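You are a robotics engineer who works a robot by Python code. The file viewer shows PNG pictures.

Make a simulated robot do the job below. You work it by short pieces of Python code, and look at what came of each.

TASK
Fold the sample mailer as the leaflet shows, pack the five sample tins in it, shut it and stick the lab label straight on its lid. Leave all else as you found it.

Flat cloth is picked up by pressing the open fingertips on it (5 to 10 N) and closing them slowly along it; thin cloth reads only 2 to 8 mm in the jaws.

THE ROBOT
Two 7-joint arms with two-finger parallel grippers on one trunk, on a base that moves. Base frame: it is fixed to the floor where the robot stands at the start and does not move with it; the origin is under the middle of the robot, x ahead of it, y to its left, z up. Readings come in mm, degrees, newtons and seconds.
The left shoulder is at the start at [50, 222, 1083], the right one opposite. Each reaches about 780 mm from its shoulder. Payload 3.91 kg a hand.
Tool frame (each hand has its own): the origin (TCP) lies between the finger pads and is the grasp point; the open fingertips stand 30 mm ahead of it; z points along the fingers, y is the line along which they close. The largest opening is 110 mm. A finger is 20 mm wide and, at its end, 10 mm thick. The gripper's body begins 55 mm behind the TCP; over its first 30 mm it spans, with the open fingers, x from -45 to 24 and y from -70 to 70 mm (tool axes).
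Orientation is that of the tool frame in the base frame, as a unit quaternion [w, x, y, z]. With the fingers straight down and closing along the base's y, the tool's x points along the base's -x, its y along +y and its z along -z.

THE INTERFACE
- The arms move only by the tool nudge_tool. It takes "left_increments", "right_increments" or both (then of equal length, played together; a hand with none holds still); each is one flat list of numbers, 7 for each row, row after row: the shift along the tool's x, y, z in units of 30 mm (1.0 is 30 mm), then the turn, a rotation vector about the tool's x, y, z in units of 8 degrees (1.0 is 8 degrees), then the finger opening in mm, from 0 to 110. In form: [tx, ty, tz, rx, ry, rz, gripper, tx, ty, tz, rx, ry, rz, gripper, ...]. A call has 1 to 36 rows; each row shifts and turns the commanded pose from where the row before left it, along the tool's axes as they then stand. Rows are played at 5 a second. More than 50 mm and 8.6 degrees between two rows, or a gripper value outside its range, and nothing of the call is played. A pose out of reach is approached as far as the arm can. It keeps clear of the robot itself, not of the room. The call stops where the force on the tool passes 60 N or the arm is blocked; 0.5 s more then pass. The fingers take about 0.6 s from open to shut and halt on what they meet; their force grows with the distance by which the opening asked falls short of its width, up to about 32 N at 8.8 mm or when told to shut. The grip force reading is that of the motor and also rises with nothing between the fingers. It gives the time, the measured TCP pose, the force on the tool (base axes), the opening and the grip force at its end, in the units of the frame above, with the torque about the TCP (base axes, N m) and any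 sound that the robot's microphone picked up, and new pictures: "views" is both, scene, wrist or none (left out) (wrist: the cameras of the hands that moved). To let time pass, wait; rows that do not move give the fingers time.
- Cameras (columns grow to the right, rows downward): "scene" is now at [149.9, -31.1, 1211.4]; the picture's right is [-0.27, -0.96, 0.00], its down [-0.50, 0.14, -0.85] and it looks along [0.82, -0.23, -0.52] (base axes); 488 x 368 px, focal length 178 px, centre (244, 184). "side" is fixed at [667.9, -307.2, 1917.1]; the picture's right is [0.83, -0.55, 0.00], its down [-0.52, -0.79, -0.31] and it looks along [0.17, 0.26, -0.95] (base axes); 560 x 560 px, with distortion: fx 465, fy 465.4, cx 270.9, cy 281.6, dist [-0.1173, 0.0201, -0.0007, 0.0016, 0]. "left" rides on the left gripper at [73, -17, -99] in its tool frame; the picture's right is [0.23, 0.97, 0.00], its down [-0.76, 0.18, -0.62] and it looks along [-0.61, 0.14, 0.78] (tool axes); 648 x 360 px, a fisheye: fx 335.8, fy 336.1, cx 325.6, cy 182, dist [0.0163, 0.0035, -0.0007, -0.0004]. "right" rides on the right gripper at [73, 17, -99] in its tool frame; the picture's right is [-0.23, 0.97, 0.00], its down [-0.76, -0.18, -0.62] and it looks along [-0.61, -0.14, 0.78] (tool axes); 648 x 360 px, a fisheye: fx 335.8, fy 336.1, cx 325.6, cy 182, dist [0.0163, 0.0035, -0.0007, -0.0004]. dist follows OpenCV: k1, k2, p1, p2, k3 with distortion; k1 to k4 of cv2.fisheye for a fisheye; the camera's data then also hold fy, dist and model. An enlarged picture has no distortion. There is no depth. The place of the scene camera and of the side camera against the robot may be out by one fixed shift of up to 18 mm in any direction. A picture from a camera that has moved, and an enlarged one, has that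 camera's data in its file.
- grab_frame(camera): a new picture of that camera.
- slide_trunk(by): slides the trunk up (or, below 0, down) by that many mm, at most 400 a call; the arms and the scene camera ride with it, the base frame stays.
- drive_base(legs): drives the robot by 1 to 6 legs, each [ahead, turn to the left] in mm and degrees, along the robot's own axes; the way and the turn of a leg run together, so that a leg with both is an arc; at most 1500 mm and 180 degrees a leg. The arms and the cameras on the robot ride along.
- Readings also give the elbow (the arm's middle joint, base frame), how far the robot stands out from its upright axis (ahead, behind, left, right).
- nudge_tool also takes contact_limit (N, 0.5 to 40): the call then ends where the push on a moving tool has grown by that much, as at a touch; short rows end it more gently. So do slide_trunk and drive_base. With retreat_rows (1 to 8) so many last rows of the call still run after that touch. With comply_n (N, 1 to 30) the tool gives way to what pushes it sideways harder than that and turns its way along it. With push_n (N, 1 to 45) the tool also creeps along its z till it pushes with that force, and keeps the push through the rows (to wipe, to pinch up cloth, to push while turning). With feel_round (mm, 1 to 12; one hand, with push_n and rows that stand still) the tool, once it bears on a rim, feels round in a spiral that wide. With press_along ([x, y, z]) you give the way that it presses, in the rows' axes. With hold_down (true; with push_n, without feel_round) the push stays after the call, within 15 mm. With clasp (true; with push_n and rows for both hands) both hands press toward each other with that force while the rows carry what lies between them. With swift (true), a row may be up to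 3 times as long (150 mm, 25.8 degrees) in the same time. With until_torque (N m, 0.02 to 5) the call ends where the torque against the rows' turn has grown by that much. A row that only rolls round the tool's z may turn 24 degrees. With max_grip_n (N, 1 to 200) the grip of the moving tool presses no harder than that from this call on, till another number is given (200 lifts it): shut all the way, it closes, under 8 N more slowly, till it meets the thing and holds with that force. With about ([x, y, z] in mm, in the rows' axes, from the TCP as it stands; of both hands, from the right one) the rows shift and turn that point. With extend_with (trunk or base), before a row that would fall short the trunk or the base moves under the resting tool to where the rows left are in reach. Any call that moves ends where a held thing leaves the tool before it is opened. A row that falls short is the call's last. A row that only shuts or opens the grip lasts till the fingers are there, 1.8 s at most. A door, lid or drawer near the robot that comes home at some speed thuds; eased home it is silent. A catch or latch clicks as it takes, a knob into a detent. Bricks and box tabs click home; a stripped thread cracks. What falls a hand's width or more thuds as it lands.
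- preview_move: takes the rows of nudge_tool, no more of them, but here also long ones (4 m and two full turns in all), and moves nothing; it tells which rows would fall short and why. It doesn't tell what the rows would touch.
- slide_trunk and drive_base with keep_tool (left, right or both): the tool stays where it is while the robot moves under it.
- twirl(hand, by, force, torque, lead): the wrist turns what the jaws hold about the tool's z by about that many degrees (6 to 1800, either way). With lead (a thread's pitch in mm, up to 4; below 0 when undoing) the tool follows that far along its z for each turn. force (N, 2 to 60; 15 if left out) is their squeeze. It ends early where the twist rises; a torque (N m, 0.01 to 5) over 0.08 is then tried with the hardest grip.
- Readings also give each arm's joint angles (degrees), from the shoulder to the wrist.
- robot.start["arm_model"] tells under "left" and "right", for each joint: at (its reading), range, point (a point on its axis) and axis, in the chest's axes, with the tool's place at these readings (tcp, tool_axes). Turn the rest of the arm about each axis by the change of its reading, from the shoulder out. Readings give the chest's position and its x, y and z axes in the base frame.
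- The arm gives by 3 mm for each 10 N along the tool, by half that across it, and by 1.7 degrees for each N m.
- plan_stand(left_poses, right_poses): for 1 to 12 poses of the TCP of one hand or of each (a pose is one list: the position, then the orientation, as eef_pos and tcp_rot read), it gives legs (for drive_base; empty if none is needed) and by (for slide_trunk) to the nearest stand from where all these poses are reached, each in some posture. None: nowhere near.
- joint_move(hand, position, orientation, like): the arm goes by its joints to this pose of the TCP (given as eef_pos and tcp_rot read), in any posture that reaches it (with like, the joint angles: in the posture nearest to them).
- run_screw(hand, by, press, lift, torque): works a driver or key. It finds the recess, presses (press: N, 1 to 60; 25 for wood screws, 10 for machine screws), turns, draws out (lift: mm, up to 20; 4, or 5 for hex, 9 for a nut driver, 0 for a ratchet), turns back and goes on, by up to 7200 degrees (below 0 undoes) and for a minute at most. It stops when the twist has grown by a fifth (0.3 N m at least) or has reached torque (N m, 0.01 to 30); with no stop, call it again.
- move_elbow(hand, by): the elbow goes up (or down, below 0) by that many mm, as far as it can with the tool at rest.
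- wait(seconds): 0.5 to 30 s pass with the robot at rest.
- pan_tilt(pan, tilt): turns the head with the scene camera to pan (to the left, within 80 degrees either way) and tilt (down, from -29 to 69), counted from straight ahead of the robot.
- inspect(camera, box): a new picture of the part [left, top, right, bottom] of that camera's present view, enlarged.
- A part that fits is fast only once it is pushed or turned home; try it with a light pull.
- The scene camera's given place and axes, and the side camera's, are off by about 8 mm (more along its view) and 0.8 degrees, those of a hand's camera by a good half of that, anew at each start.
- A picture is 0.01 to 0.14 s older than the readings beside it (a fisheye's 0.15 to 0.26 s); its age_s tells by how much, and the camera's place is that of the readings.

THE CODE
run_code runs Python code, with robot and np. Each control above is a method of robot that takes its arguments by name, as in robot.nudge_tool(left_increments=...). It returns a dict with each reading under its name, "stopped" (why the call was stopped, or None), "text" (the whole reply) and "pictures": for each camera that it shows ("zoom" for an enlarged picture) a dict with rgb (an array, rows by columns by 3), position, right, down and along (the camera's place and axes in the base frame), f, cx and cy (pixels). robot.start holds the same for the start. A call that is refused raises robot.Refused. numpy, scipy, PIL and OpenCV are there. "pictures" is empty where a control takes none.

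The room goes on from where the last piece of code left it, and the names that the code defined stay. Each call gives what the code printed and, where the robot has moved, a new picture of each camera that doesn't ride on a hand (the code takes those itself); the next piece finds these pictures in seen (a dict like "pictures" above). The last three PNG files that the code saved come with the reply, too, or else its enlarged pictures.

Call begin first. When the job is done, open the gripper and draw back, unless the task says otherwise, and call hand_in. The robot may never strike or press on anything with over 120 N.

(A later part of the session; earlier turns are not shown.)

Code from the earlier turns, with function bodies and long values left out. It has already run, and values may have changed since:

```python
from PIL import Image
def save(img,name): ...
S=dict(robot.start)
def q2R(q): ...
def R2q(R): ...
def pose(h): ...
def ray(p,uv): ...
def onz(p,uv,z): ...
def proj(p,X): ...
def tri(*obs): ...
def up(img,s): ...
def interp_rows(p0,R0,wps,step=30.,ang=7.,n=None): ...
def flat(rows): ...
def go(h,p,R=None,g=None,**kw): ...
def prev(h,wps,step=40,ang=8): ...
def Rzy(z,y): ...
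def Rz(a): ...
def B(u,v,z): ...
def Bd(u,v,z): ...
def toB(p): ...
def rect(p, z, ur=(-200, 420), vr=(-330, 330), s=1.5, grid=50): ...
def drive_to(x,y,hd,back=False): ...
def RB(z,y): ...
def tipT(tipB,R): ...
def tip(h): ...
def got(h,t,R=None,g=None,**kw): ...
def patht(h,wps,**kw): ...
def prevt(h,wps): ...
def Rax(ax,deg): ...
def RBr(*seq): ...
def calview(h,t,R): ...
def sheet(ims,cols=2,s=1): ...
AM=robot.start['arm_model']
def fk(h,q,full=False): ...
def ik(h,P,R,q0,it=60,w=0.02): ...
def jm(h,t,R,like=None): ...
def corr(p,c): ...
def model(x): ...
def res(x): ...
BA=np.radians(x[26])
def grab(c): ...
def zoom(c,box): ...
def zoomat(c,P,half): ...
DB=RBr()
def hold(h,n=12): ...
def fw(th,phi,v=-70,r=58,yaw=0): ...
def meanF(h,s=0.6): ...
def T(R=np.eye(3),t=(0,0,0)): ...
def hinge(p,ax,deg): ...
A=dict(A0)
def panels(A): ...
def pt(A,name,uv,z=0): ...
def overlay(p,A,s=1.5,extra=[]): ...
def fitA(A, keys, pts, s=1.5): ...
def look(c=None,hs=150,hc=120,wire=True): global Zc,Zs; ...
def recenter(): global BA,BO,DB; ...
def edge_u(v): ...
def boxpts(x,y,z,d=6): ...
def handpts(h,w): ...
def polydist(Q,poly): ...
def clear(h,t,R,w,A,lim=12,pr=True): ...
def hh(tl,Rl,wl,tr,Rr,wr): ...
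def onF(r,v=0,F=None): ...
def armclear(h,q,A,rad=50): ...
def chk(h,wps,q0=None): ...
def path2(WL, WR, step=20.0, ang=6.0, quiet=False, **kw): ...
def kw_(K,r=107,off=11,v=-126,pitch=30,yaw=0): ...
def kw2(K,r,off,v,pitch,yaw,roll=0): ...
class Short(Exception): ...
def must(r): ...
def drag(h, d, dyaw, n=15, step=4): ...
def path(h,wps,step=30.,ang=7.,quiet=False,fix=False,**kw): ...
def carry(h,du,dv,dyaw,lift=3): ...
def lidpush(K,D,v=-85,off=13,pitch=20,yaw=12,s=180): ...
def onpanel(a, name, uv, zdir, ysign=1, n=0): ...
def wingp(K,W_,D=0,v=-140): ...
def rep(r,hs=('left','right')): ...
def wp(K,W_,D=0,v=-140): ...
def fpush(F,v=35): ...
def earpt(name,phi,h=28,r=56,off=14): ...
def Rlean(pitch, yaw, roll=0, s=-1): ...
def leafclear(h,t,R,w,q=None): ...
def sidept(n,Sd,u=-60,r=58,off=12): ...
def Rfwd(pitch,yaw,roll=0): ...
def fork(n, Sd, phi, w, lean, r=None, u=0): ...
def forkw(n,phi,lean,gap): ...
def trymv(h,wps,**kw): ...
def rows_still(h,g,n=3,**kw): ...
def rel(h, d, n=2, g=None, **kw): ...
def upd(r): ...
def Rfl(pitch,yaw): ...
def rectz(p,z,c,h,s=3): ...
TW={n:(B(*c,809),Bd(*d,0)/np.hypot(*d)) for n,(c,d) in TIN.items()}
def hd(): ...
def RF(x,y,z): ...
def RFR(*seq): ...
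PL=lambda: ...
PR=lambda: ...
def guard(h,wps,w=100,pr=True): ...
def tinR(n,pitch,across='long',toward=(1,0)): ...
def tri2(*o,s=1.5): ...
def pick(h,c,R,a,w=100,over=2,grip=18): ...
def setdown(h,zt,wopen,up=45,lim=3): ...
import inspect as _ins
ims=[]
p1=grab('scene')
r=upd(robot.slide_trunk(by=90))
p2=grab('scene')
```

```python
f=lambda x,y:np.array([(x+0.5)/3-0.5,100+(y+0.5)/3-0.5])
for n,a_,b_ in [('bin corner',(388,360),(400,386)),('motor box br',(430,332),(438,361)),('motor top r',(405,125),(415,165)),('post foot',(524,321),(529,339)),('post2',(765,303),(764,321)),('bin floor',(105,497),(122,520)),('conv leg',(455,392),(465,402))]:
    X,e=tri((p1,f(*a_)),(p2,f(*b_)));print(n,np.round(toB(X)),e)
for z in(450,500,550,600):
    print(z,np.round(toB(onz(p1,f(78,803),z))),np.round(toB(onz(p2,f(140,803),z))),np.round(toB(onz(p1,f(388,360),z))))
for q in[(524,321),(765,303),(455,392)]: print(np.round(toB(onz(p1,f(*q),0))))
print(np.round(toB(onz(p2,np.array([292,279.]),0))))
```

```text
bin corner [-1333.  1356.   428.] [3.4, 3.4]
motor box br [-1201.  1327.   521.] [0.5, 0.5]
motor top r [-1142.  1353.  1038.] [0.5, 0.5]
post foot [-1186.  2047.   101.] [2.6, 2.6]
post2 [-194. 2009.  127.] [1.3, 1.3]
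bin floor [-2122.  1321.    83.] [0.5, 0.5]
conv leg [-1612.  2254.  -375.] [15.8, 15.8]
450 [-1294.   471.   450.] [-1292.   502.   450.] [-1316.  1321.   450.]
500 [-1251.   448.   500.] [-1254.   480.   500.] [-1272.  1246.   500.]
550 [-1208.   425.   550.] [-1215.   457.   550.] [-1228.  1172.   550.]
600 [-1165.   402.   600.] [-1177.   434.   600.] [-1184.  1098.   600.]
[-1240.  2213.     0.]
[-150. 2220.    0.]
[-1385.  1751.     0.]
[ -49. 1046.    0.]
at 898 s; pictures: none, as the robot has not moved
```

```python
ps=grab('side')
X,Y,h_=S['robot x, y, heading']
for q in[(93,428),(90,445),(96,512),(95,535),(50,440),(50,530)]:
    w=onz(ps,np.array(q,float),80);print(q,np.round(Rz(np.radians(-h_))@(w-[X,Y,0])))
r=upd(robot.slide_trunk(by=-70))
r=upd(robot.drive_base(legs=[[0,87.5]]));print(S['robot x, y, heading'],r['stopped'],RF(0,0,0))
must(patht('right',[(RF(430,-220,950),RFR(('v',-35)),60)],quiet=True))
r=upd(robot.move_elbow(hand='right',by=-200));rep(r,('right',));print(S['stands out'])
r=upd(robot.pan_tilt(pan=0,tilt=35))
```

```text
(93, 428) [ 77. 184.  80.]
(90, 445) [ 48. 126.  80.]
(96, 512) [   0. -117.   80.]
(95, 535) [ -28. -194.   80.]
(50, 440) [-101.  197.   80.]
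(50, 530) [-189. -123.   80.]
[-22.8, -88.5, 75.7] None [-646.04  -40.86    0.  ]
 right tip=[-430.4  392.1  950.7] z=[-0.01  0.58 -0.82] y=[-1.   -0.02  0.  ] F=[-0.1 -0.8  0.1] w=59.8 g=0.0 J=[19, 29, -14, 136, 24, -110, 32] elb=[-287.  120.  928.]
[444.0, 293.0, 366.0, 429.0]
at 910 s; pictures: scene, side
```

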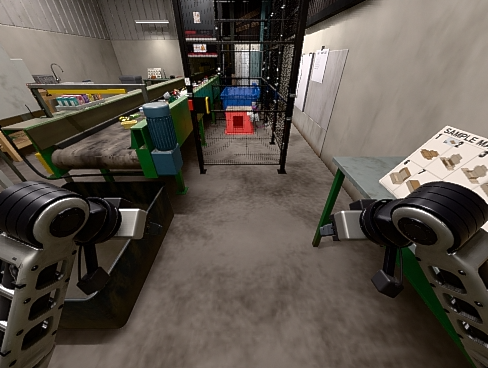

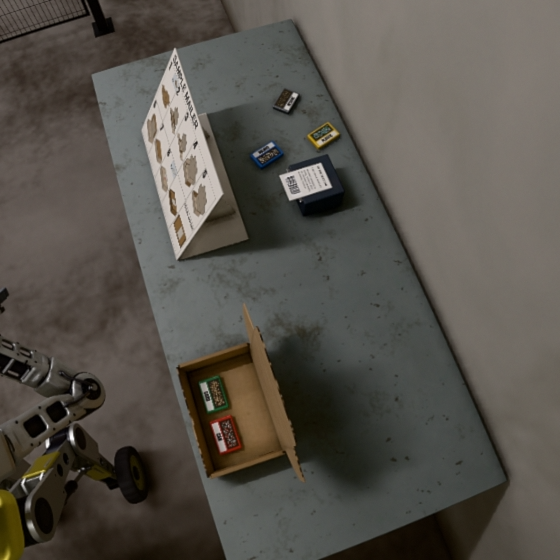

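```python
def bstate():
    x=RF(0,0,0);print('axis B',np.round(x[:2]),'hd B',round(S['robot x, y, heading'][2]-np.degrees(BA),1),'chest z',S['chest position'][2],S['stands out'],S['stopped'])
r=upd(robot.drive_base(legs=[[800,-2],[780,0]]));bstate()
r=upd(robot.drive_base(legs=[[0,-88]]));bstate()
r=upd(robot.pan_tilt(pan=-35,tilt=40))
save(np.array(Image.fromarray(r['pictures']['scene']['rgb']).resize((976,736),Image.BICUBIC)),'a.png')
```

```text
axis B [-651. 1506.] hd B 89.2 chest z 1168.0 [444.0, 293.0, 366.0, 429.0] None
axis B [-649. 1510.] hd B -1.2 chest z 1168.1 [444.0, 293.0, 366.0, 430.0] None
at 923 s; pictures: scene, side, a.png
```

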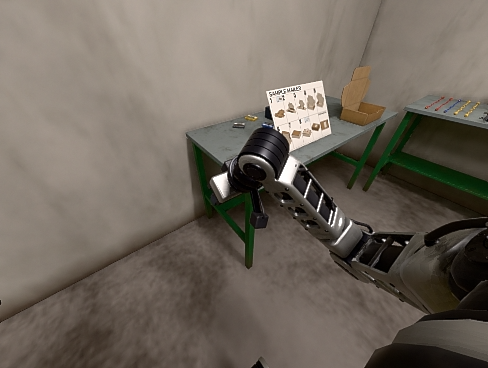

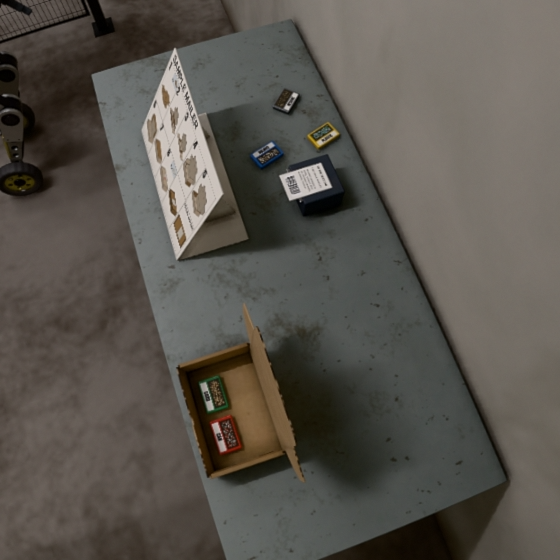

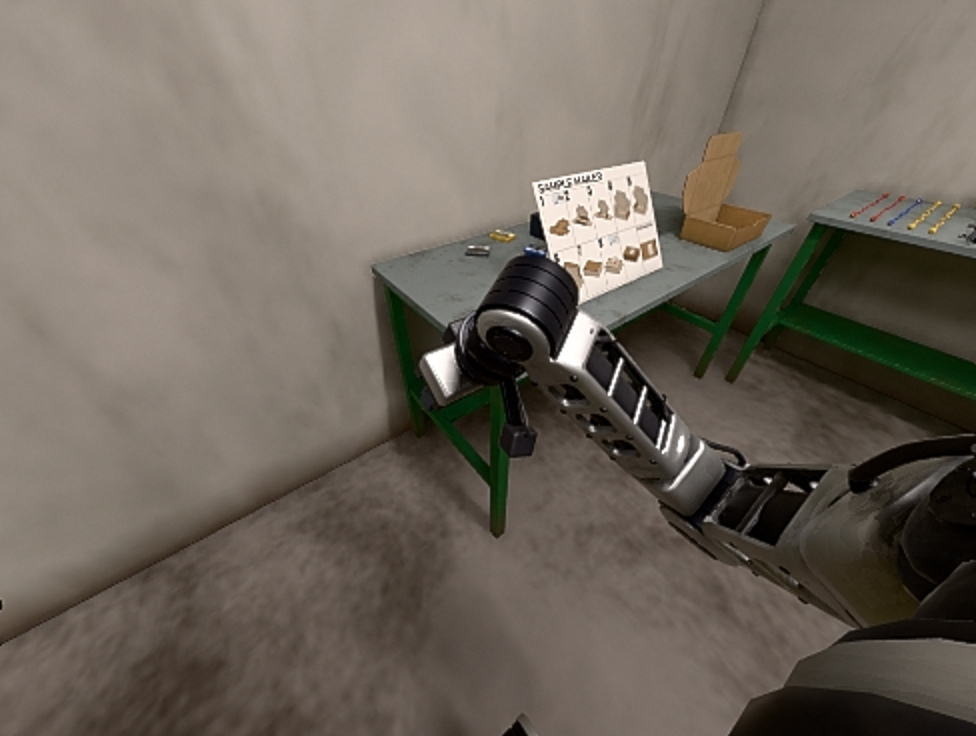

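```python
p=grab('scene')
for q in[(2,640),(200,535),(410,430),(497,537),(418,436)]: print(q,np.round(toB(onz(p,np.array(q)/2.,0))))
print(np.round(toB(onz(p,np.array((373,267))/2.,800))))
def driveB(u,v,hdB,back=False):
    w=B(u,v,0);r=drive_to(w[0],w[1],hdB+np.degrees(BA),back);bstate();return r
r=upd(robot.drive_base(legs=[[0,8],[560,0]]));bstate()
```

```text
(2, 640) [ 548. 2400.    0.]
(200, 535) [ 560. 1907.    0.]
(410, 430) [ 546. 1086.    0.]
(497, 537) [ -77. 1064.    0.]
(418, 436) [ 493. 1073.    0.]
[ 524. 1097.  800.]
axis B [ -95. 1573.] hd B 6.7 chest z 1168.6 [444.0, 293.0, 366.0, 430.0] None
at 927 s; pictures: scene, side
```

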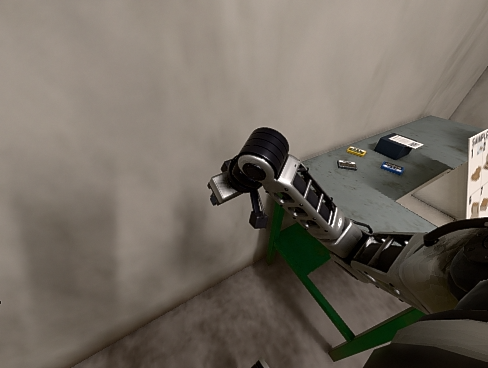

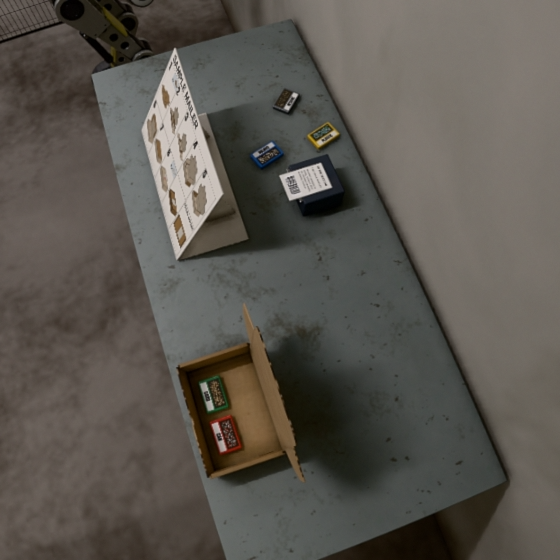

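```python
r=upd(robot.drive_base(legs=[[0,-83],[0,-83]]));bstate()
x=RF(0,0,0);hB=S['robot x, y, heading'][2]-np.degrees(BA);d=(90-x[0])/np.cos(np.radians(hB))
r=upd(robot.drive_base(legs=[[float(d),0],[0,float((-90-hB+180)%360-180)]]));bstate()
r=upd(robot.pan_tilt(pan=0,tilt=45))
```

```text
axis B [ -95. 1573.] hd B -157.8 chest z 1168.7 [444.0, 293.0, 366.0, 430.0] None
axis B [  84. 1645.] hd B -90.4 chest z 1168.9 [444.0, 293.0, 366.0, 430.0] None
at 941 s; pictures: scene, side
```

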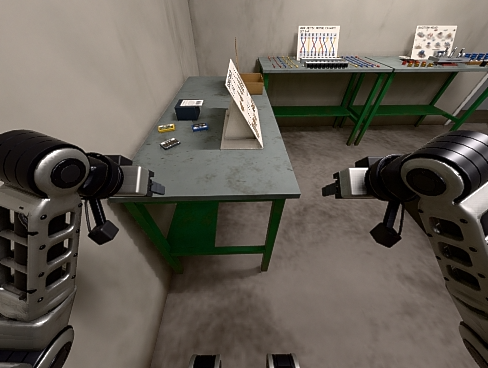

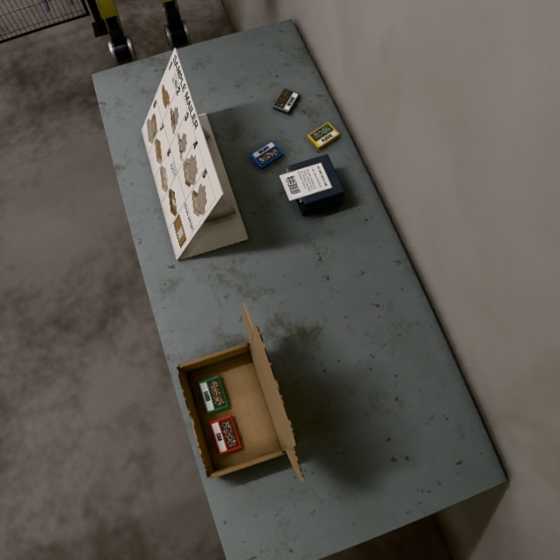

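```python
p=grab('scene');ps=grab('side')
for a_,b_ in[((283,355),(122,61)),((207,355),(178,46))]:
    X,e=tri((p,np.array(a_,float)),(ps,np.array(b_,float)));print(np.round(toB(X)),e)
for q in[(265,271),(176,272)]: print(np.round(toB(onz(p,np.array(q,float),0))))
print(np.round(toB(onz(p,np.array((299,194.)),800))))
r=upd(robot.drive_base(legs=[[250,0]],contact_limit=8));bstate()
```

```text
[ -48. 1485.  451.] [0.2, 0.2]
[ 196. 1481.  453.] [4.9, 4.9]
[ -68. 1069.    0.]
[ 529. 1066.    0.]
[-117. 1091.  800.]
axis B [  84. 1402.] hd B -90.5 chest z 1169.0 [444.0, 293.0, 366.0, 430.0] None
at 946 s; pictures: scene, side
```

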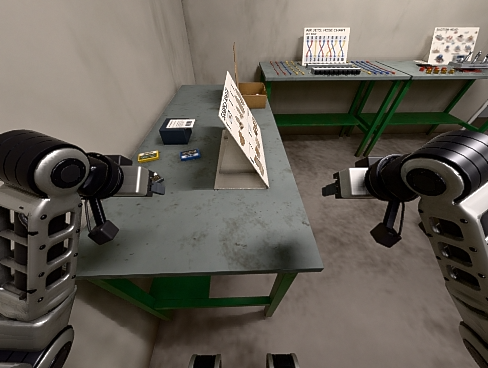

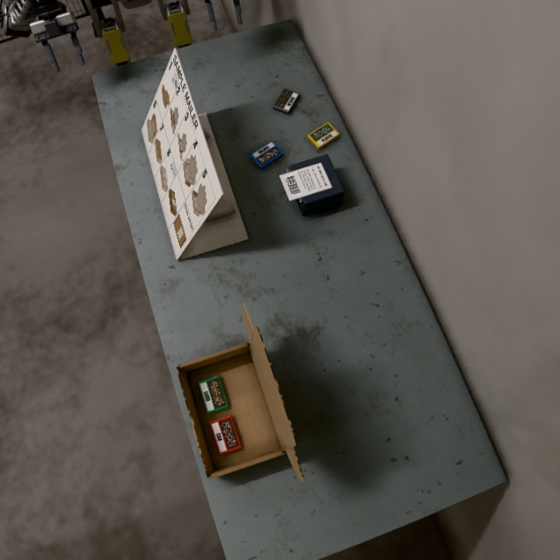

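```python
r=upd(robot.drive_base(legs=[[87,0]],contact_limit=8));bstate()
rep(r,('left','right'))
for n in('grey','blue','yellow'):
  for across in('long','short'):
    for pitch in (50,65):
        R,a=tinR(n,pitch,across,(0.1,-1));c=toB(np.array(TW[n][0]))
        print(n,across,pitch,np.round(c),np.round(a,2))
        guard('left',[((c[0],c[1],860),R),((c[0],c[1],807),R)])
```

```text
axis B [  82. 1366.] hd B -90.9 chest z 1169.0 [444.0, 293.0, 366.0, 430.0] stopped in leg 1: the robot was blocked (the scanner: something stands in the base's way); the commanded pose is now the measured one
 left tip=[301.2 928.3 951.3] z=[-0.   -0.57 -0.82] y=[ 1.   -0.01  0.  ] F=[-0.2 -0.7 -1. ] w=59.6 g=0.1 J=[18, 17, -9, 135, 15, -114, 20] elb=[ 391. 1205.  905.]
 right tip=[-143.  940.  950.] z=[-0.   -0.58 -0.82] y=[ 1.   -0.01  0.  ] F=[-0.3  0.6 -0.5] w=59.8 g=0.0 J=[19, 30, -14, 136, 24, -110, 32] elb=[-281. 1214.  929.]
  STOP: stopped in leg 1: the robot was blocked (the scanner: something stands in the base's way); the commanded pose is now the measured 
  TXT: ['stops so far: 2']
grey long 50 [412. 783. 809.] [ 0.69 -0.72  0.  ]
   [412. 783. 860.] [ 30  11 -10  87 -16 -89  48] e 0 elb [ 357. 1151.  925.]
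   [412. 783. 807.] [ 27  10 -10  81 -17 -81  51] e 0 elb [ 355. 1164.  916.]
   margins [ 84  33 137  13 147   4 121] min elbow z 903 max elbow u 391 leaflet 136 forearm-lid 682
grey long 65 [412. 783. 809.] [ 0.69 -0.72  0.  ]
   [412. 783. 860.] [ 38  11  -5  79  -5 -98  42] e 0 elb [ 361. 1117.  951.]
   [412. 783. 807.] [ 35  11  -6  73  -5 -90  44] e 0 elb [ 358. 1131.  940.]
   margins [ 85  34 139  14 152   3 128] min elbow z 905 max elbow u 389 leaflet 145 forearm-lid 660
grey short 50 [412. 783. 809.] [-0.72 -0.69  0.  ]
   [412. 783. 860.] [ 33  31   0  71  59 -82 -53] e 0 elb [ 457. 1157.  965.]
   [412. 783. 807.] [ 31  29   0  64  59 -76 -60] e 0 elb [ 448. 1161.  955.]
   margins [ 82  43 142  13 105   8 112] min elbow z 905 max elbow u 457 leaflet 157 forearm-lid 760
grey short 65 [412. 783. 809.] [-0.72 -0.69  0.  ]
   [412. 783. 860.] [ 42  30  -8  67  48 -91 -47] e 0 elb [ 449. 1126.  988.]
   [412. 783. 807.] [ 39  28  -9  62  47 -84 -51] e 0 elb [ 442. 1132.  975.]
   margins [ 84  43 138  14 116   5 121] min elbow z 908 max elbow u 451 leaflet 154 forearm-lid 713
blue long 50 [301. 624. 809.] [ 0.3  -0.95  0.  ]
   [301. 624. 860.] [ 61   0 -17  31  -5 -56  33] e 0 elb [ 299. 1044. 1042.]
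   [301. 624. 807.] [ 65  -2 -18  11  -7 -41  37] e 3 elb [ 285. 1036. 1063.]
   margins [ 85  21 129   9 151   5 135] min elbow z 906 max elbow u 388 leaflet 74 forearm-lid 546
blue long 65 [301. 624. 809.] [ 0.3  -0.95  0.  ]
   [301. 624. 860.] [ 78  -2 -15   3   4 -57  25] e 24 elb [ 286. 1019. 1127.]
   [301. 624. 807.] [ 74  -3 -16   3   4 -51  26] e 34 elb [ 284. 1023. 1108.]
   margins [ 86  20 131   1 151   3 146] min elbow z 907 max elbow u 387 leaflet 83 forearm-lid 533
blue short 50 [301. 624. 809.] [-0.95 -0.3   0.  ]
   [301. 624. 860.] [ 80  10 -14   3  55 -72 -93] e 79 elb [ 350. 1021. 1135.]
   [301. 624. 807.] [  78    9  -15    3   57  -68 -100] e 111 elb [ 343. 1021. 1127.]
   margins [ 85  32 132   1 107   6  72] min elbow z 907 max elbow u 410 leaflet 127 forearm-lid 579
blue short 65 [301. 624. 809.] [-0.95 -0.3   0.  ]
   [301. 624. 860.] [ 83   6 -21   3  45 -71 -85] e 80 elb [ 325. 1017. 1152.]
   [301. 624. 807.] [ 81   5 -22   3  46 -67 -89] e 105 elb [ 319. 1018. 1138.]
   margins [ 86  28 125   1 118   5  83] min elbow z 909 max elbow u 407 leaflet 120 forearm-lid 555
yellow long 50 [472. 634. 809.] [ 0.33 -0.94  0.  ]
   [472. 634. 860.] [ 61  15  -8  29   5 -51  14] e 0 elb [ 377. 1051. 1047.]
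   [472. 634. 807.] [ 69  12  -9   3   4 -32  13] e 7 elb [ 363. 1034. 1084.]
   margins [ 85  35 138   1 150   5 153] min elbow z 906 max elbow u 399 leaflet 144 forearm-lid 617
yellow long 65 [472. 634. 809.] [ 0.33 -0.94  0.  ]
   [472. 634. 860.] [ 78  13 -10   3   9 -55   8] e 28 elb [ 367. 1025. 1129.]
   [472. 634. 807.] [ 75  13 -10   3   9 -49   8] e 41 elb [ 365. 1027. 1111.]
   margins [ 85  36 137   1 149   4 153] min elbow z 907 max elbow u 397 leaflet 143 forearm-lid 608
yellow short 50 [472. 634. 809.] [-0.94 -0.33  0.  ]
   [472. 634. 860.] [  83   23  -12    3   53  -78 -105] e 120 elb [ 417. 1037. 1154.]
   [472. 634. 807.] [  82   22  -12    3   53  -75 -112] e 153 elb [ 412. 1036. 1149.]
   margins [ 84  42 134   1 109   6  60] min elbow z 907 max elbow u 444 leaflet 152 forearm-lid 678
yellow short 65 [472. 634. 809.] [-0.94 -0.33  0.  ]
   [472. 634. 860.] [ 85  19 -19   3  44 -75 -97] e 110 elb [ 395. 1029. 1164.]
   [472. 634. 807.] [  84   18  -20    3   44  -71 -103] e 140 elb [ 389. 1028. 1156.]
   margins [ 85  41 127   1 117   5  69] min elbow z 909 max elbow u 441 leaflet 150 forearm-lid 643
at 949 s; pictures: scene, side
```

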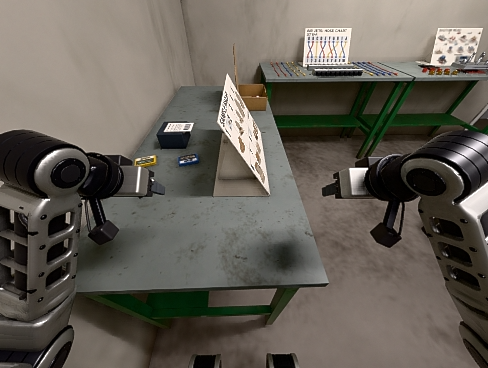

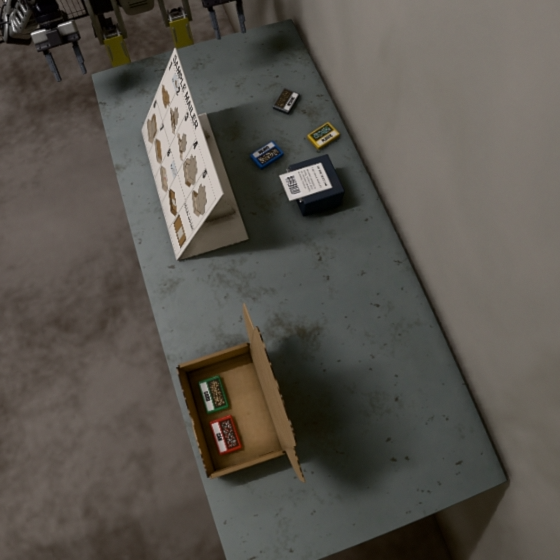

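```python
Rg,ag=tinR('grey',55,'long',(0.1,-1));cg=toB(np.array(TW['grey'][0]))
Rs=Rfwd(55,-90)
guard('left',[((370,830,885),Rg),((cg[0],cg[1],850),Rg),((cg[0],cg[1],807),Rg),((cg[0],cg[1],860),Rg),((130,950,860),Rs),((130,950,807),Rs),((130,950,860),Rs),((300,860,880),Rs)])
clear('left',(130,950,807),Rs,100,A)
must(patht('left',[((372,825,885),Rg,100)],quiet=False))
p=grab('left'); save(p['rgb'],'c.png'); save(rectz(p,817,cg,80,4),'a.png')
```

```text
[370 830 885] [  28    9  -12  100  -14 -104   47] e 0 elb [ 348. 1160.  917.]
   [412. 783. 850.] [ 32  12  -9  84 -11 -91  47] e 0 elb [ 361. 1143.  931.]
   [412. 783. 807.] [ 29  11 -10  79 -12 -84  49] e 0 elb [ 358. 1153.  923.]
   [412. 783. 860.] [ 33  12  -9  85 -11 -92  46] e 0 elb [ 361. 1139.  933.]
   [130 950 860] [  11    2  -41  121  -14 -101   37] e 0 elb [ 304. 1241.  880.]
   [130 950 807] [  7   5 -42 115 -15 -91  40] e 0 elb [ 319. 1263.  875.]
   [130 950 860] [  11    2  -41  121  -14 -101   37] e 0 elb [ 304. 1241.  880.]
   [300 860 880] [ 17  18 -13 116  13 -94  20] e 0 elb [ 395. 1210.  904.]
   margins [ 73  25 105  14 149   3 123] min elbow z 875 max elbow u 395 leaflet 96 forearm-lid 675
   clear left [130 950 807] [('fing', 'table', 1)]
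 left tip=[369.5 825.6 884.1] z=[ 0.4  -0.41 -0.82] y=[ 0.72  0.7  -0.  ] F=[ 0.4  0.1 -0.1] w=99.8 g=0.1 J=[28, 9, -12, 99, -14, -103, 48] elb=[ 350. 1156.  918.]
  TXT: ['stops so far: 2']
at 951 s; pictures: scene, side, c.png, a.png
```

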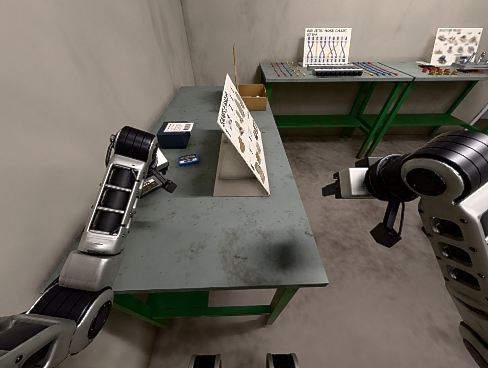

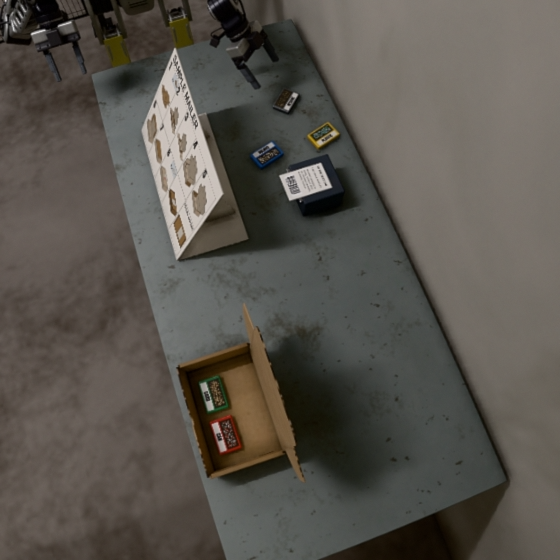

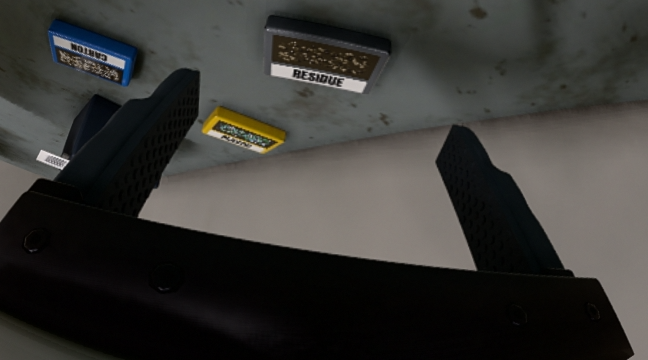

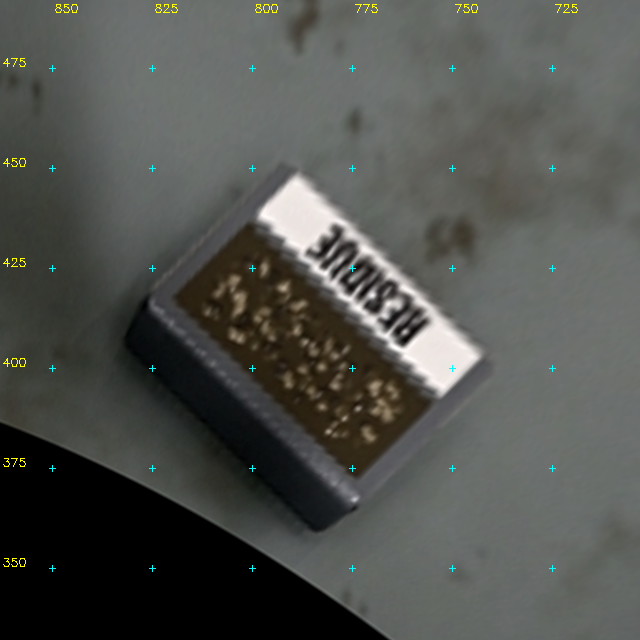

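```python
must(patht('left',[((405,787,860),Rg,100)],step=20,quiet=True))
t=pick('left',(409.5,783),Rg,ag,w=100,over=2,grip=18);print(t)
assert 74<S['left_width']<80
must(patht('left',[(t+[0,0,45],Rg,0),((130,950,850),Rs,0),((130,950,822),Rs,0)],step=20,quiet=False,fix=True))
t=setdown('left',807,100,up=55);print(t)
must(patht('left',[((290,850,885),Rfwd(50,-85),100)],quiet=False))
p=grab('left'); save(p['rgb'],'c.png')
```

```text
left tip=[410.  779.6 805.6] z=[ 0.4  -0.41 -0.82] y=[0.72 0.69 0.  ] F=[0.  0.  1.4] w=99.8 g=0.0 J=[30, 10, -9, 78, -13, -84, 49] elb=[ 356. 1151.  924.]
  STOP: stopped in row 13 (left hand): the force on the tool changed by as much as was asked; the commanded pose now lies on the row's lin
  TXT: ['stops so far: 2']
table z 799.8285678830687
 left tip=[410.9 780.3 808.8] z=[ 0.39 -0.41 -0.82] y=[ 0.72  0.69 -0.  ] F=[ 0.2  1.  -0.4] w=77.0 g=15.7 J=[30, 10, -9, 79, -12, -84, 49] elb=[ 356. 1151.  924.]
  TXT: ['stops so far: 2']
[410.95 780.29 808.77]
 left tip=[129.  951.2 824. ] z=[-0.   -0.57 -0.82] y=[ 1. -0. -0.] F=[-0.4  0.5 -1.5] w=77.0 g=16.1 J=[7, 4, -41, 118, -15, -94, 38] elb=[ 310. 1257.  874.]
  TXT: ['stops so far: 2']
 left tip=[130.6 950.8 808.5] z=[-0.   -0.57 -0.82] y=[ 1. -0. -0.] F=[-0.4  0.2  0.9] w=77.0 g=15.5 J=[6, 4, -41, 116, -15, -91, 39] elb=[ 318. 1267.  872.]
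  STOP: stopped in row 10 (left hand): the force on the tool changed by as much as was asked; the commanded pose now lies on the row's lin
  TXT: ['stops so far: 2']
 left tip=[130.5 950.8 808.5] z=[-0.   -0.57 -0.82] y=[ 1. -0. -0.] F=[-0.2 -0.5  0.3] w=100.0 g=0.1 J=[6, 4, -41, 116, -15, -91, 39] elb=[ 318. 1267.  872.]
  TXT: ['stops so far: 2']
[130.54 950.78 808.46]
 left tip=[290.7 847.7 886.6] z=[ 0.06 -0.64 -0.76] y=[1.   0.08 0.  ] F=[0.1 0.  0. ] w=100.0 g=0.0 J=[17, 14, -15, 116, 4, -91, 24] elb=[ 374. 1209.  896.]
  TXT: ['stops so far: 2']
at 971 s; pictures: scene, side, c.png
```

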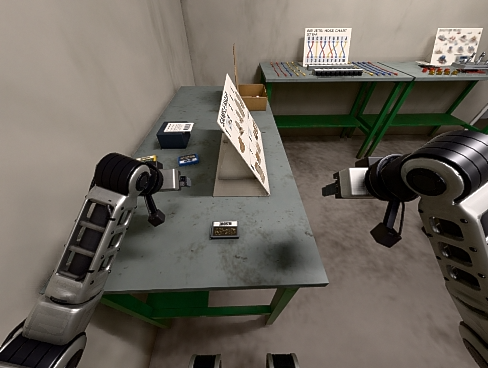

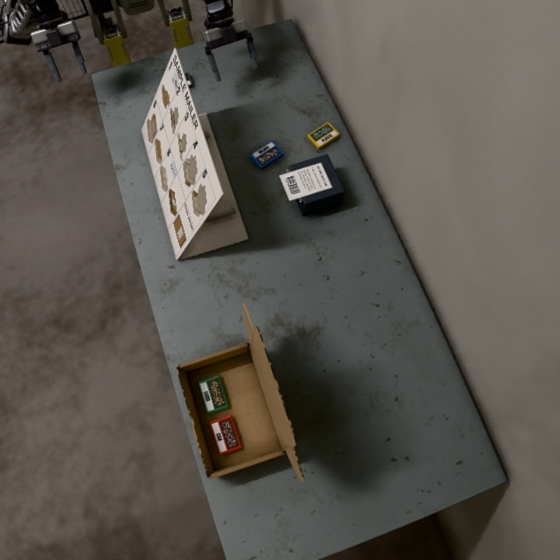

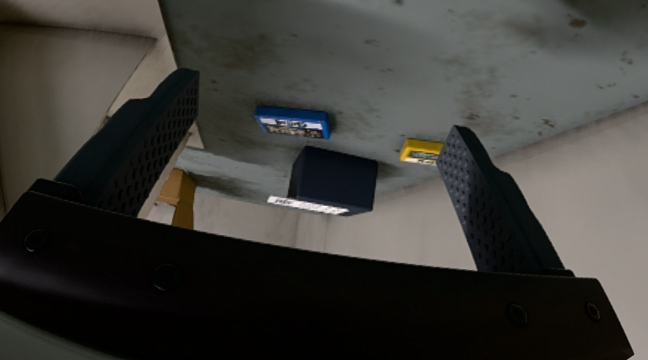

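```python
must(patht('left',[((390,830,900),Rfwd(50,-85),100)],quiet=True))
r=upd(robot.move_elbow(hand='right',by=150));rep(r,('right',))
guard('right',[((-20,960,920),RBr(('z',-45))),((110,953,880),DB),((122,953,802),DB),((122,953,880),DB),((-140,960,950),RFR(('v',-35)))])
```

```text
right tip=[-143.   940.1  950.1] z=[-0.   -0.58 -0.82] y=[ 1.   -0.01  0.  ] F=[ 0.3 -1.4 -0.3] w=59.8 g=0.0 J=[49, 62, -54, 136, 44, -87, 65] elb=[-392. 1194. 1075.]
  TXT: ['stops so far: 2']
   [-20 960 920] [  65   30  -66  108   72 -106   25] e 0 elb [-275. 1074. 1066.]
   [110 953 880] [ 69   8 -77  89  68 -98 -14] e 0 elb [-163. 1040. 1065.]
   [122 953 802] [ 62   5 -83  81  62 -90 -17] e 0 elb [-149. 1053. 1033.]
   [122 953 880] [ 69   6 -77  87  68 -98 -14] e 0 elb [-151. 1039. 1065.]
   [-140  960  950] [ 47  63 -54 141  43 -89  67] e 0 elb [-397. 1202. 1075.]
   margins [101  28  64   3  92   9 105] min elbow z 1033 max elbow u -149 leaflet 52 forearm-lid 720
at 974 s; pictures: scene, side
```

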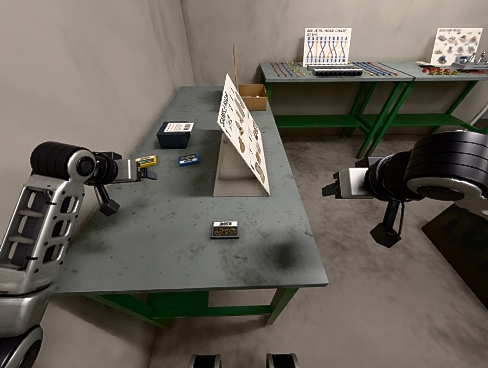

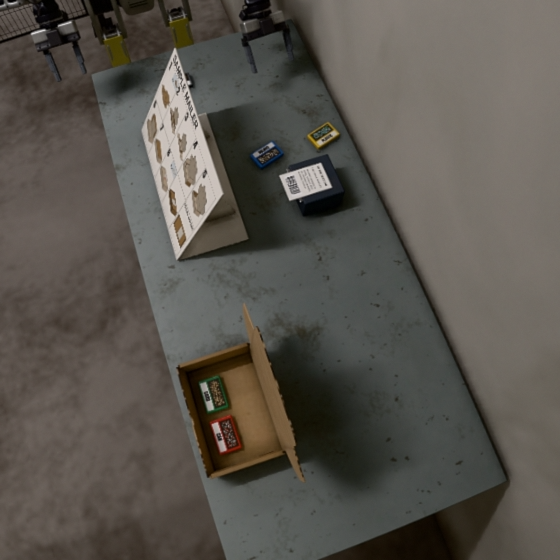

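```python
must(patht('right',[((-20,975,920),RBr(('z',-45)),80),((110,955,875),DB,80)],step=22,quiet=True,fix=True))
p=grab('right'); save(rectz(p,817,(130,953),70,4),'a.png')
```

```text
at 978 s; pictures: scene, side, a.png
```

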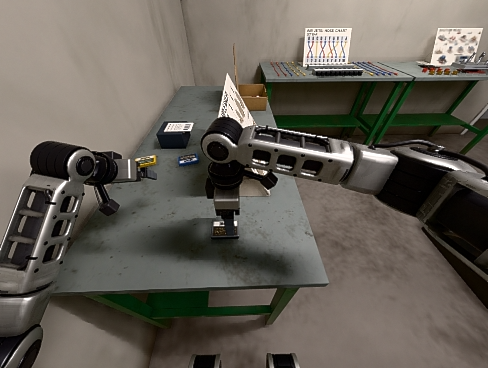

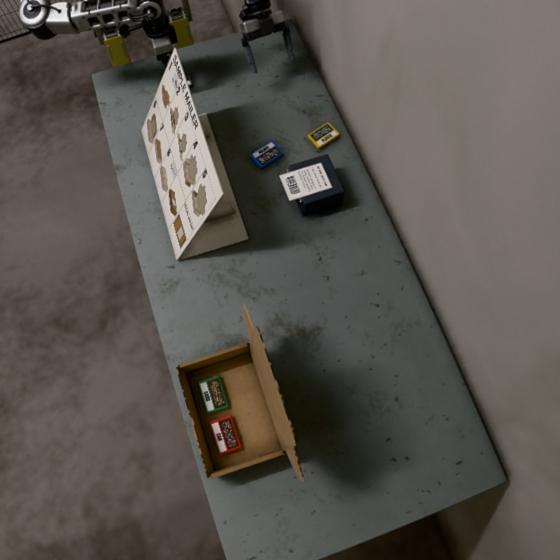

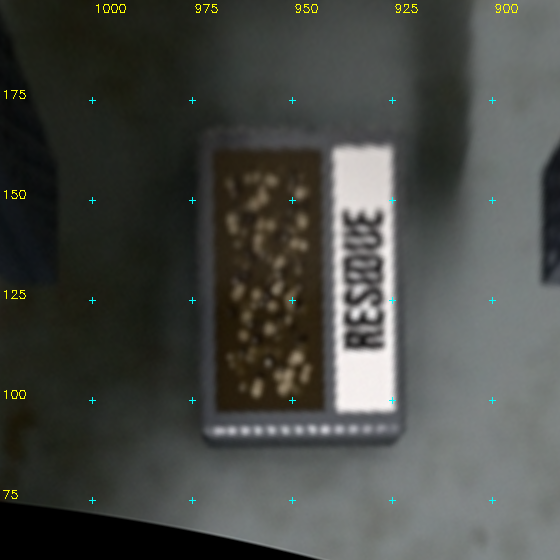

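```python
t=pick('right',(121,947.5),DB,np.array([1.,0,0]),w=80,over=0,grip=20);print(t)
OFF={'grey':130-t[0]}
assert 48<S['right_width']<55
must(patht('right',[(t+[0,5,60],DB,0),((-20,975,920),RBr(('z',-45)),0),(RF(430,-220,950),RFR(('v',-35)),0)],step=20,quiet=False))
Rb,ab=tinR('blue',45,'long',(0.1,-1));cb=toB(np.array(TW['blue'][0]))
guard('left',[((290,720,885),Rb)])
must(patht('left',[((285,720,885),Rb,100)],quiet=False))
p=grab('left'); save(p['rgb'],'c.png'); save(rectz(p,817,cb,80,4),'a.png')
```

```text
right tip=[121.6 945.4 800.2] z=[ 0.  0. -1.] y=[0. 1. 0.] F=[-0.5 -0.2  1.5] w=80.1 g=0.1 J=[66, 5, -87, 79, 66, -86, -16] elb=[-148. 1046. 1045.]
  STOP: stopped in row 13 (right hand): the force on the tool changed by as much as was asked; the commanded pose now lies on the row's li
  TXT: ['stops so far: 2']
table z 800.2003000675153
 right tip=[120.5 947.1 802.4] z=[ 0.  0. -1.] y=[-0.  1.  0.] F=[-0.3 -0.1  0.2] w=51.2 g=17.5 J=[66, 5, -87, 79, 67, -86, -17] elb=[-148. 1044. 1047.]
  TXT: ['stops so far: 2']
[120.54 947.12 802.4 ]
 right tip=[-142.8  940.5  948.5] z=[-0.01 -0.57 -0.82] y=[ 1.   -0.02  0.  ] F=[ 1.1  0.1 -1.1] w=51.2 g=17.4 J=[56, 64, -62, 137, 45, -85, 68] elb=[-400. 1193. 1094.]
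  TXT: ['stops so far: 2']
   [290 720 885] [ 36   6 -18  82  -9 -77  34] e 0 elb [ 328. 1125.  939.]
   margins [ 86  29 129  36 151  29 138] min elbow z 916 max elbow u 414 leaflet 65 forearm-lid 650
 left tip=[282.7 720.9 884.5] z=[ 0.21 -0.68 -0.7 ] y=[ 0.95  0.3  -0.  ] F=[0.  0.3 0.7] w=100.0 g=0.0 J=[35, 5, -19, 82, -10, -77, 35] elb=[ 324. 1127.  942.]
  TXT: ['stops so far: 2']
at 991 s; pictures: scene, side, c.png, a.png
```

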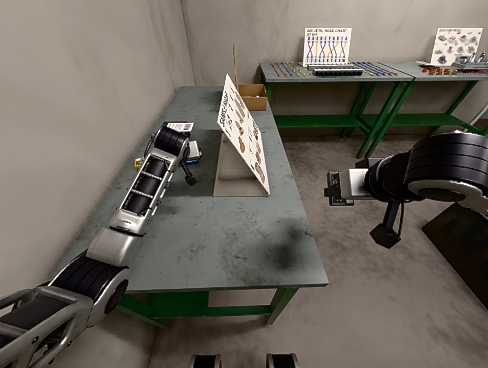

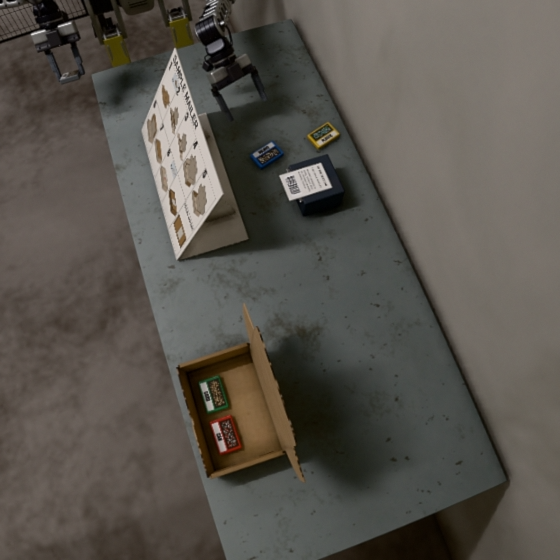

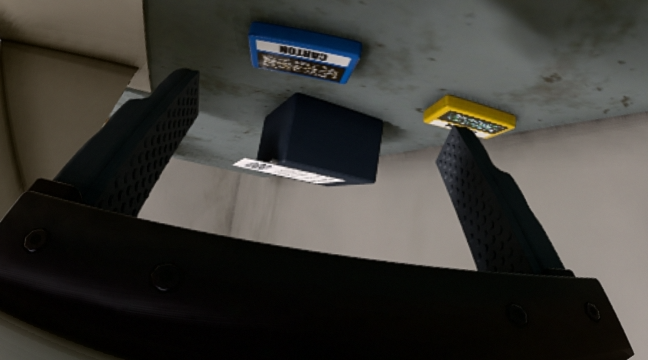

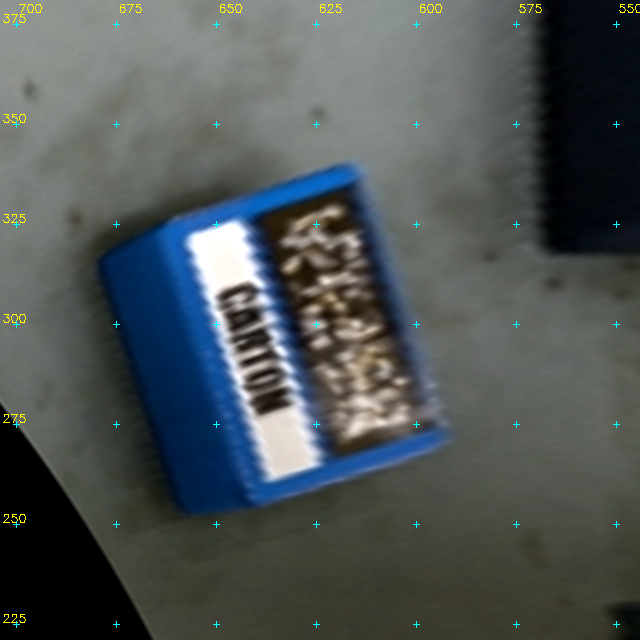

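```python
must(patht('left',[((290,670,885),Rb,100)],quiet=True))
r=upd(robot.slide_trunk(by=-45,keep_tool='left'));rep(r,('left',))
guard('left',[((299,626,850),Rb),((299,624,807),Rb)])
must(patht('left',[((298,628,860),Rb,100)],step=20,quiet=True))
t=pick('left',(299,626),Rb,ab,w=100,over=2,grip=18);print(t)
assert 74<S['left_width']<80
must(patht('left',[(t+[0,3,30],Rb,0),((290,690,875),Rb,0)],step=20,quiet=True))
r=upd(robot.slide_trunk(by=45,keep_tool='left'));rep(r,('left',))
Rs=Rfwd(45,-90)
guard('left',[((290,900,860),Rs),((130,950,850),Rs),((130,950,807),Rs)])
```

```text
left tip=[290.8 672.1 885.3] z=[ 0.21 -0.67 -0.71] y=[0.95 0.3  0.  ] F=[-0.5 -0.2 -0.8] w=100.0 g=0.1 J=[48, 4, -18, 69, -8, -76, 32] elb=[ 316. 1078.  940.]
  TXT: ['stops so far: 2']
   [299 626 850] [ 56   2 -18  46  -8 -61  34] e 0 elb [ 306. 1056.  974.]
   [299 624 807] [ 56   1 -18  37 -10 -53  37] e 0 elb [ 301. 1056.  973.]
   margins [114  24 129  35 154  43 135] min elbow z 947 max elbow u 314 leaflet 63 forearm-lid 558
 left tip=[299.1 624.1 807.9] z=[ 0.21 -0.67 -0.71] y=[ 0.95  0.3  -0.  ] F=[-0.  -0.6 -0.5] w=100.0 g=0.0 J=[56, 1, -18, 38, -10, -53, 36] elb=[ 302. 1058.  972.]
  STOP: stopped in row 13 (left hand): the force on the tool changed by as much as was asked; the commanded pose now lies on the row's lin
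  TXT: ['stops so far: 2']
table z 800.8159006747037
 left tip=[300.9 624.8 809.8] z=[ 0.21 -0.67 -0.71] y=[ 0.95  0.3  -0.  ] F=[ 0.5 -0.1 -0.4] w=77.0 g=15.9 J=[56, 1, -18, 38, -10, -54, 36] elb=[ 305. 1057.  972.]
  TXT: ['stops so far: 2']
[300.9  624.84 809.85]
 left tip=[290.1 689.1 872. ] z=[ 0.22 -0.67 -0.71] y=[ 0.95  0.31 -0.  ] F=[-0.9 -0.1 -0.6] w=77.0 g=15.8 J=[40, 4, -18, 71, -10, -71, 35] elb=[ 317. 1105.  955.]
  TXT: ['stops so far: 2']
   [290 900 860] [  1  20 -15 126   3 -79  24] e 0 elb [ 404. 1288.  887.]
   [130 950 850] [  1   1 -41 122 -27 -86  35] e 0 elb [ 300. 1295.  870.]
   [130 950 807] [ -2   4 -41 117 -27 -78  39] e 0 elb [ 312. 1309.  870.]
   margins [ 64  24 106  17 137  29 133] min elbow z 870 max elbow u 404 leaflet 71 forearm-lid 644
at 1005 s; pictures: scene, side
```

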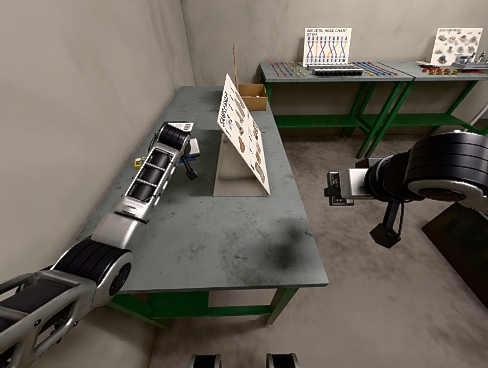

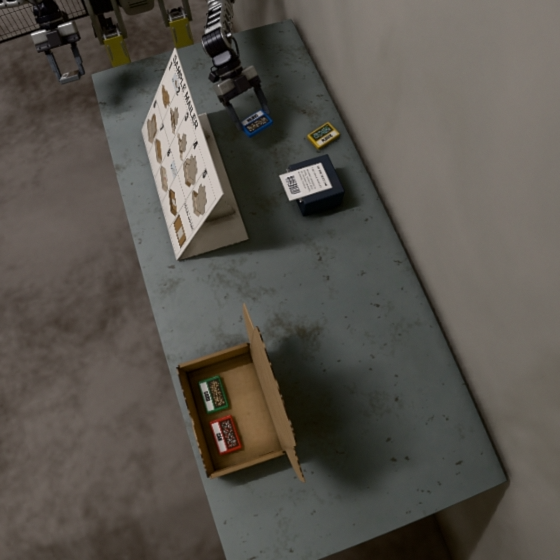

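```python
must(patht('left',[((290,900,865),Rs,0),((115,955,850),Rs,0),((115,955,824),Rs,0)],step=22,quiet=False,fix=True))
t=setdown('left',809,100,up=55);print(t)
Ry,ay=tinR('yellow',45,'long',(0.1,-1));cy=toB(np.array(TW['yellow'][0]))
guard('left',[((300,900,880),Rs),((435,730,885),Ry),((455,680,885),Ry),((cy[0],cy[1],807),Ry)])
X=handpts('left',100);Rb_=Rz(BA).T@Ry
print({k:round(((v@Rb_.T)+np.array([cy[0],cy[1],808])-30*Rb_[:,2])[:,0].max()) for k,v in X.items()})
must(patht('left',[((300,900,880),Rs,100),((435,730,885),Ry,100)],step=24,quiet=False))
p=grab('left'); save(p['rgb'],'c.png'); save(rectz(p,817,cy,80,4),'a.png')
```

```text
left tip=[114.4 955.4 823.1] z=[-0.   -0.7  -0.71] y=[ 1.  0. -0.] F=[ 0.  -0.5 -0.1] w=77.0 g=15.9 J=[4, 6, -48, 118, -26, -85, 45] elb=[ 324. 1278.  873.]
  TXT: ['stops so far: 2']
 left tip=[116.  958.1 808.7] z=[-0.   -0.7  -0.71] y=[ 1. -0.  0.] F=[-0.4  1.   0.9] w=77.0 g=16.0 J=[3, 7, -48, 116, -26, -82, 47] elb=[ 331. 1287.  874.]
  STOP: stopped in row 10 (left hand): the force on the tool changed by as much as was asked; the commanded pose now lies on the row's lin
  TXT: ['stops so far: 2']
 left tip=[116.  958.1 808.7] z=[-0.   -0.7  -0.71] y=[ 1. -0.  0.] F=[-0.3  0.6 -0.2] w=100.0 g=0.0 J=[3, 7, -48, 116, -26, -82, 47] elb=[ 331. 1287.  874.]
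  TXT: ['stops so far: 2']
[116.01 958.06 808.7 ]
   [300 900 880] [  4  27 -16 129   8 -82  29] e 0 elb [ 436. 1274.  904.]
   [435 730 885] [ 32  24 -12  84   7 -72  28] e 0 elb [ 420. 1148.  949.]
   [455 680 885] [ 43  22 -13  66   8 -64  24] e 0 elb [ 410. 1109.  979.]
   [472. 634. 807.] [ 58  15 -16  22   7 -36  20] e 0 elb [ 375. 1057. 1032.]
   margins [ 70  30 104  14 142  23 133] min elbow z 875 max elbow u 436 leaflet 131 forearm-lid 628
{'fing': 531, 'body': 529, 'cam': 433}
 left tip=[434.8 729.6 884.3] z=[ 0.23 -0.67 -0.71] y=[ 0.95  0.33 -0.  ] F=[-0.5 -0.1  0.5] w=100.0 g=0.0 J=[32, 24, -12, 84, 8, -72, 28] elb=[ 421. 1148.  948.]
  TXT: ['stops so far: 2']
at 1020 s; pictures: scene, side, c.png, a.png
```

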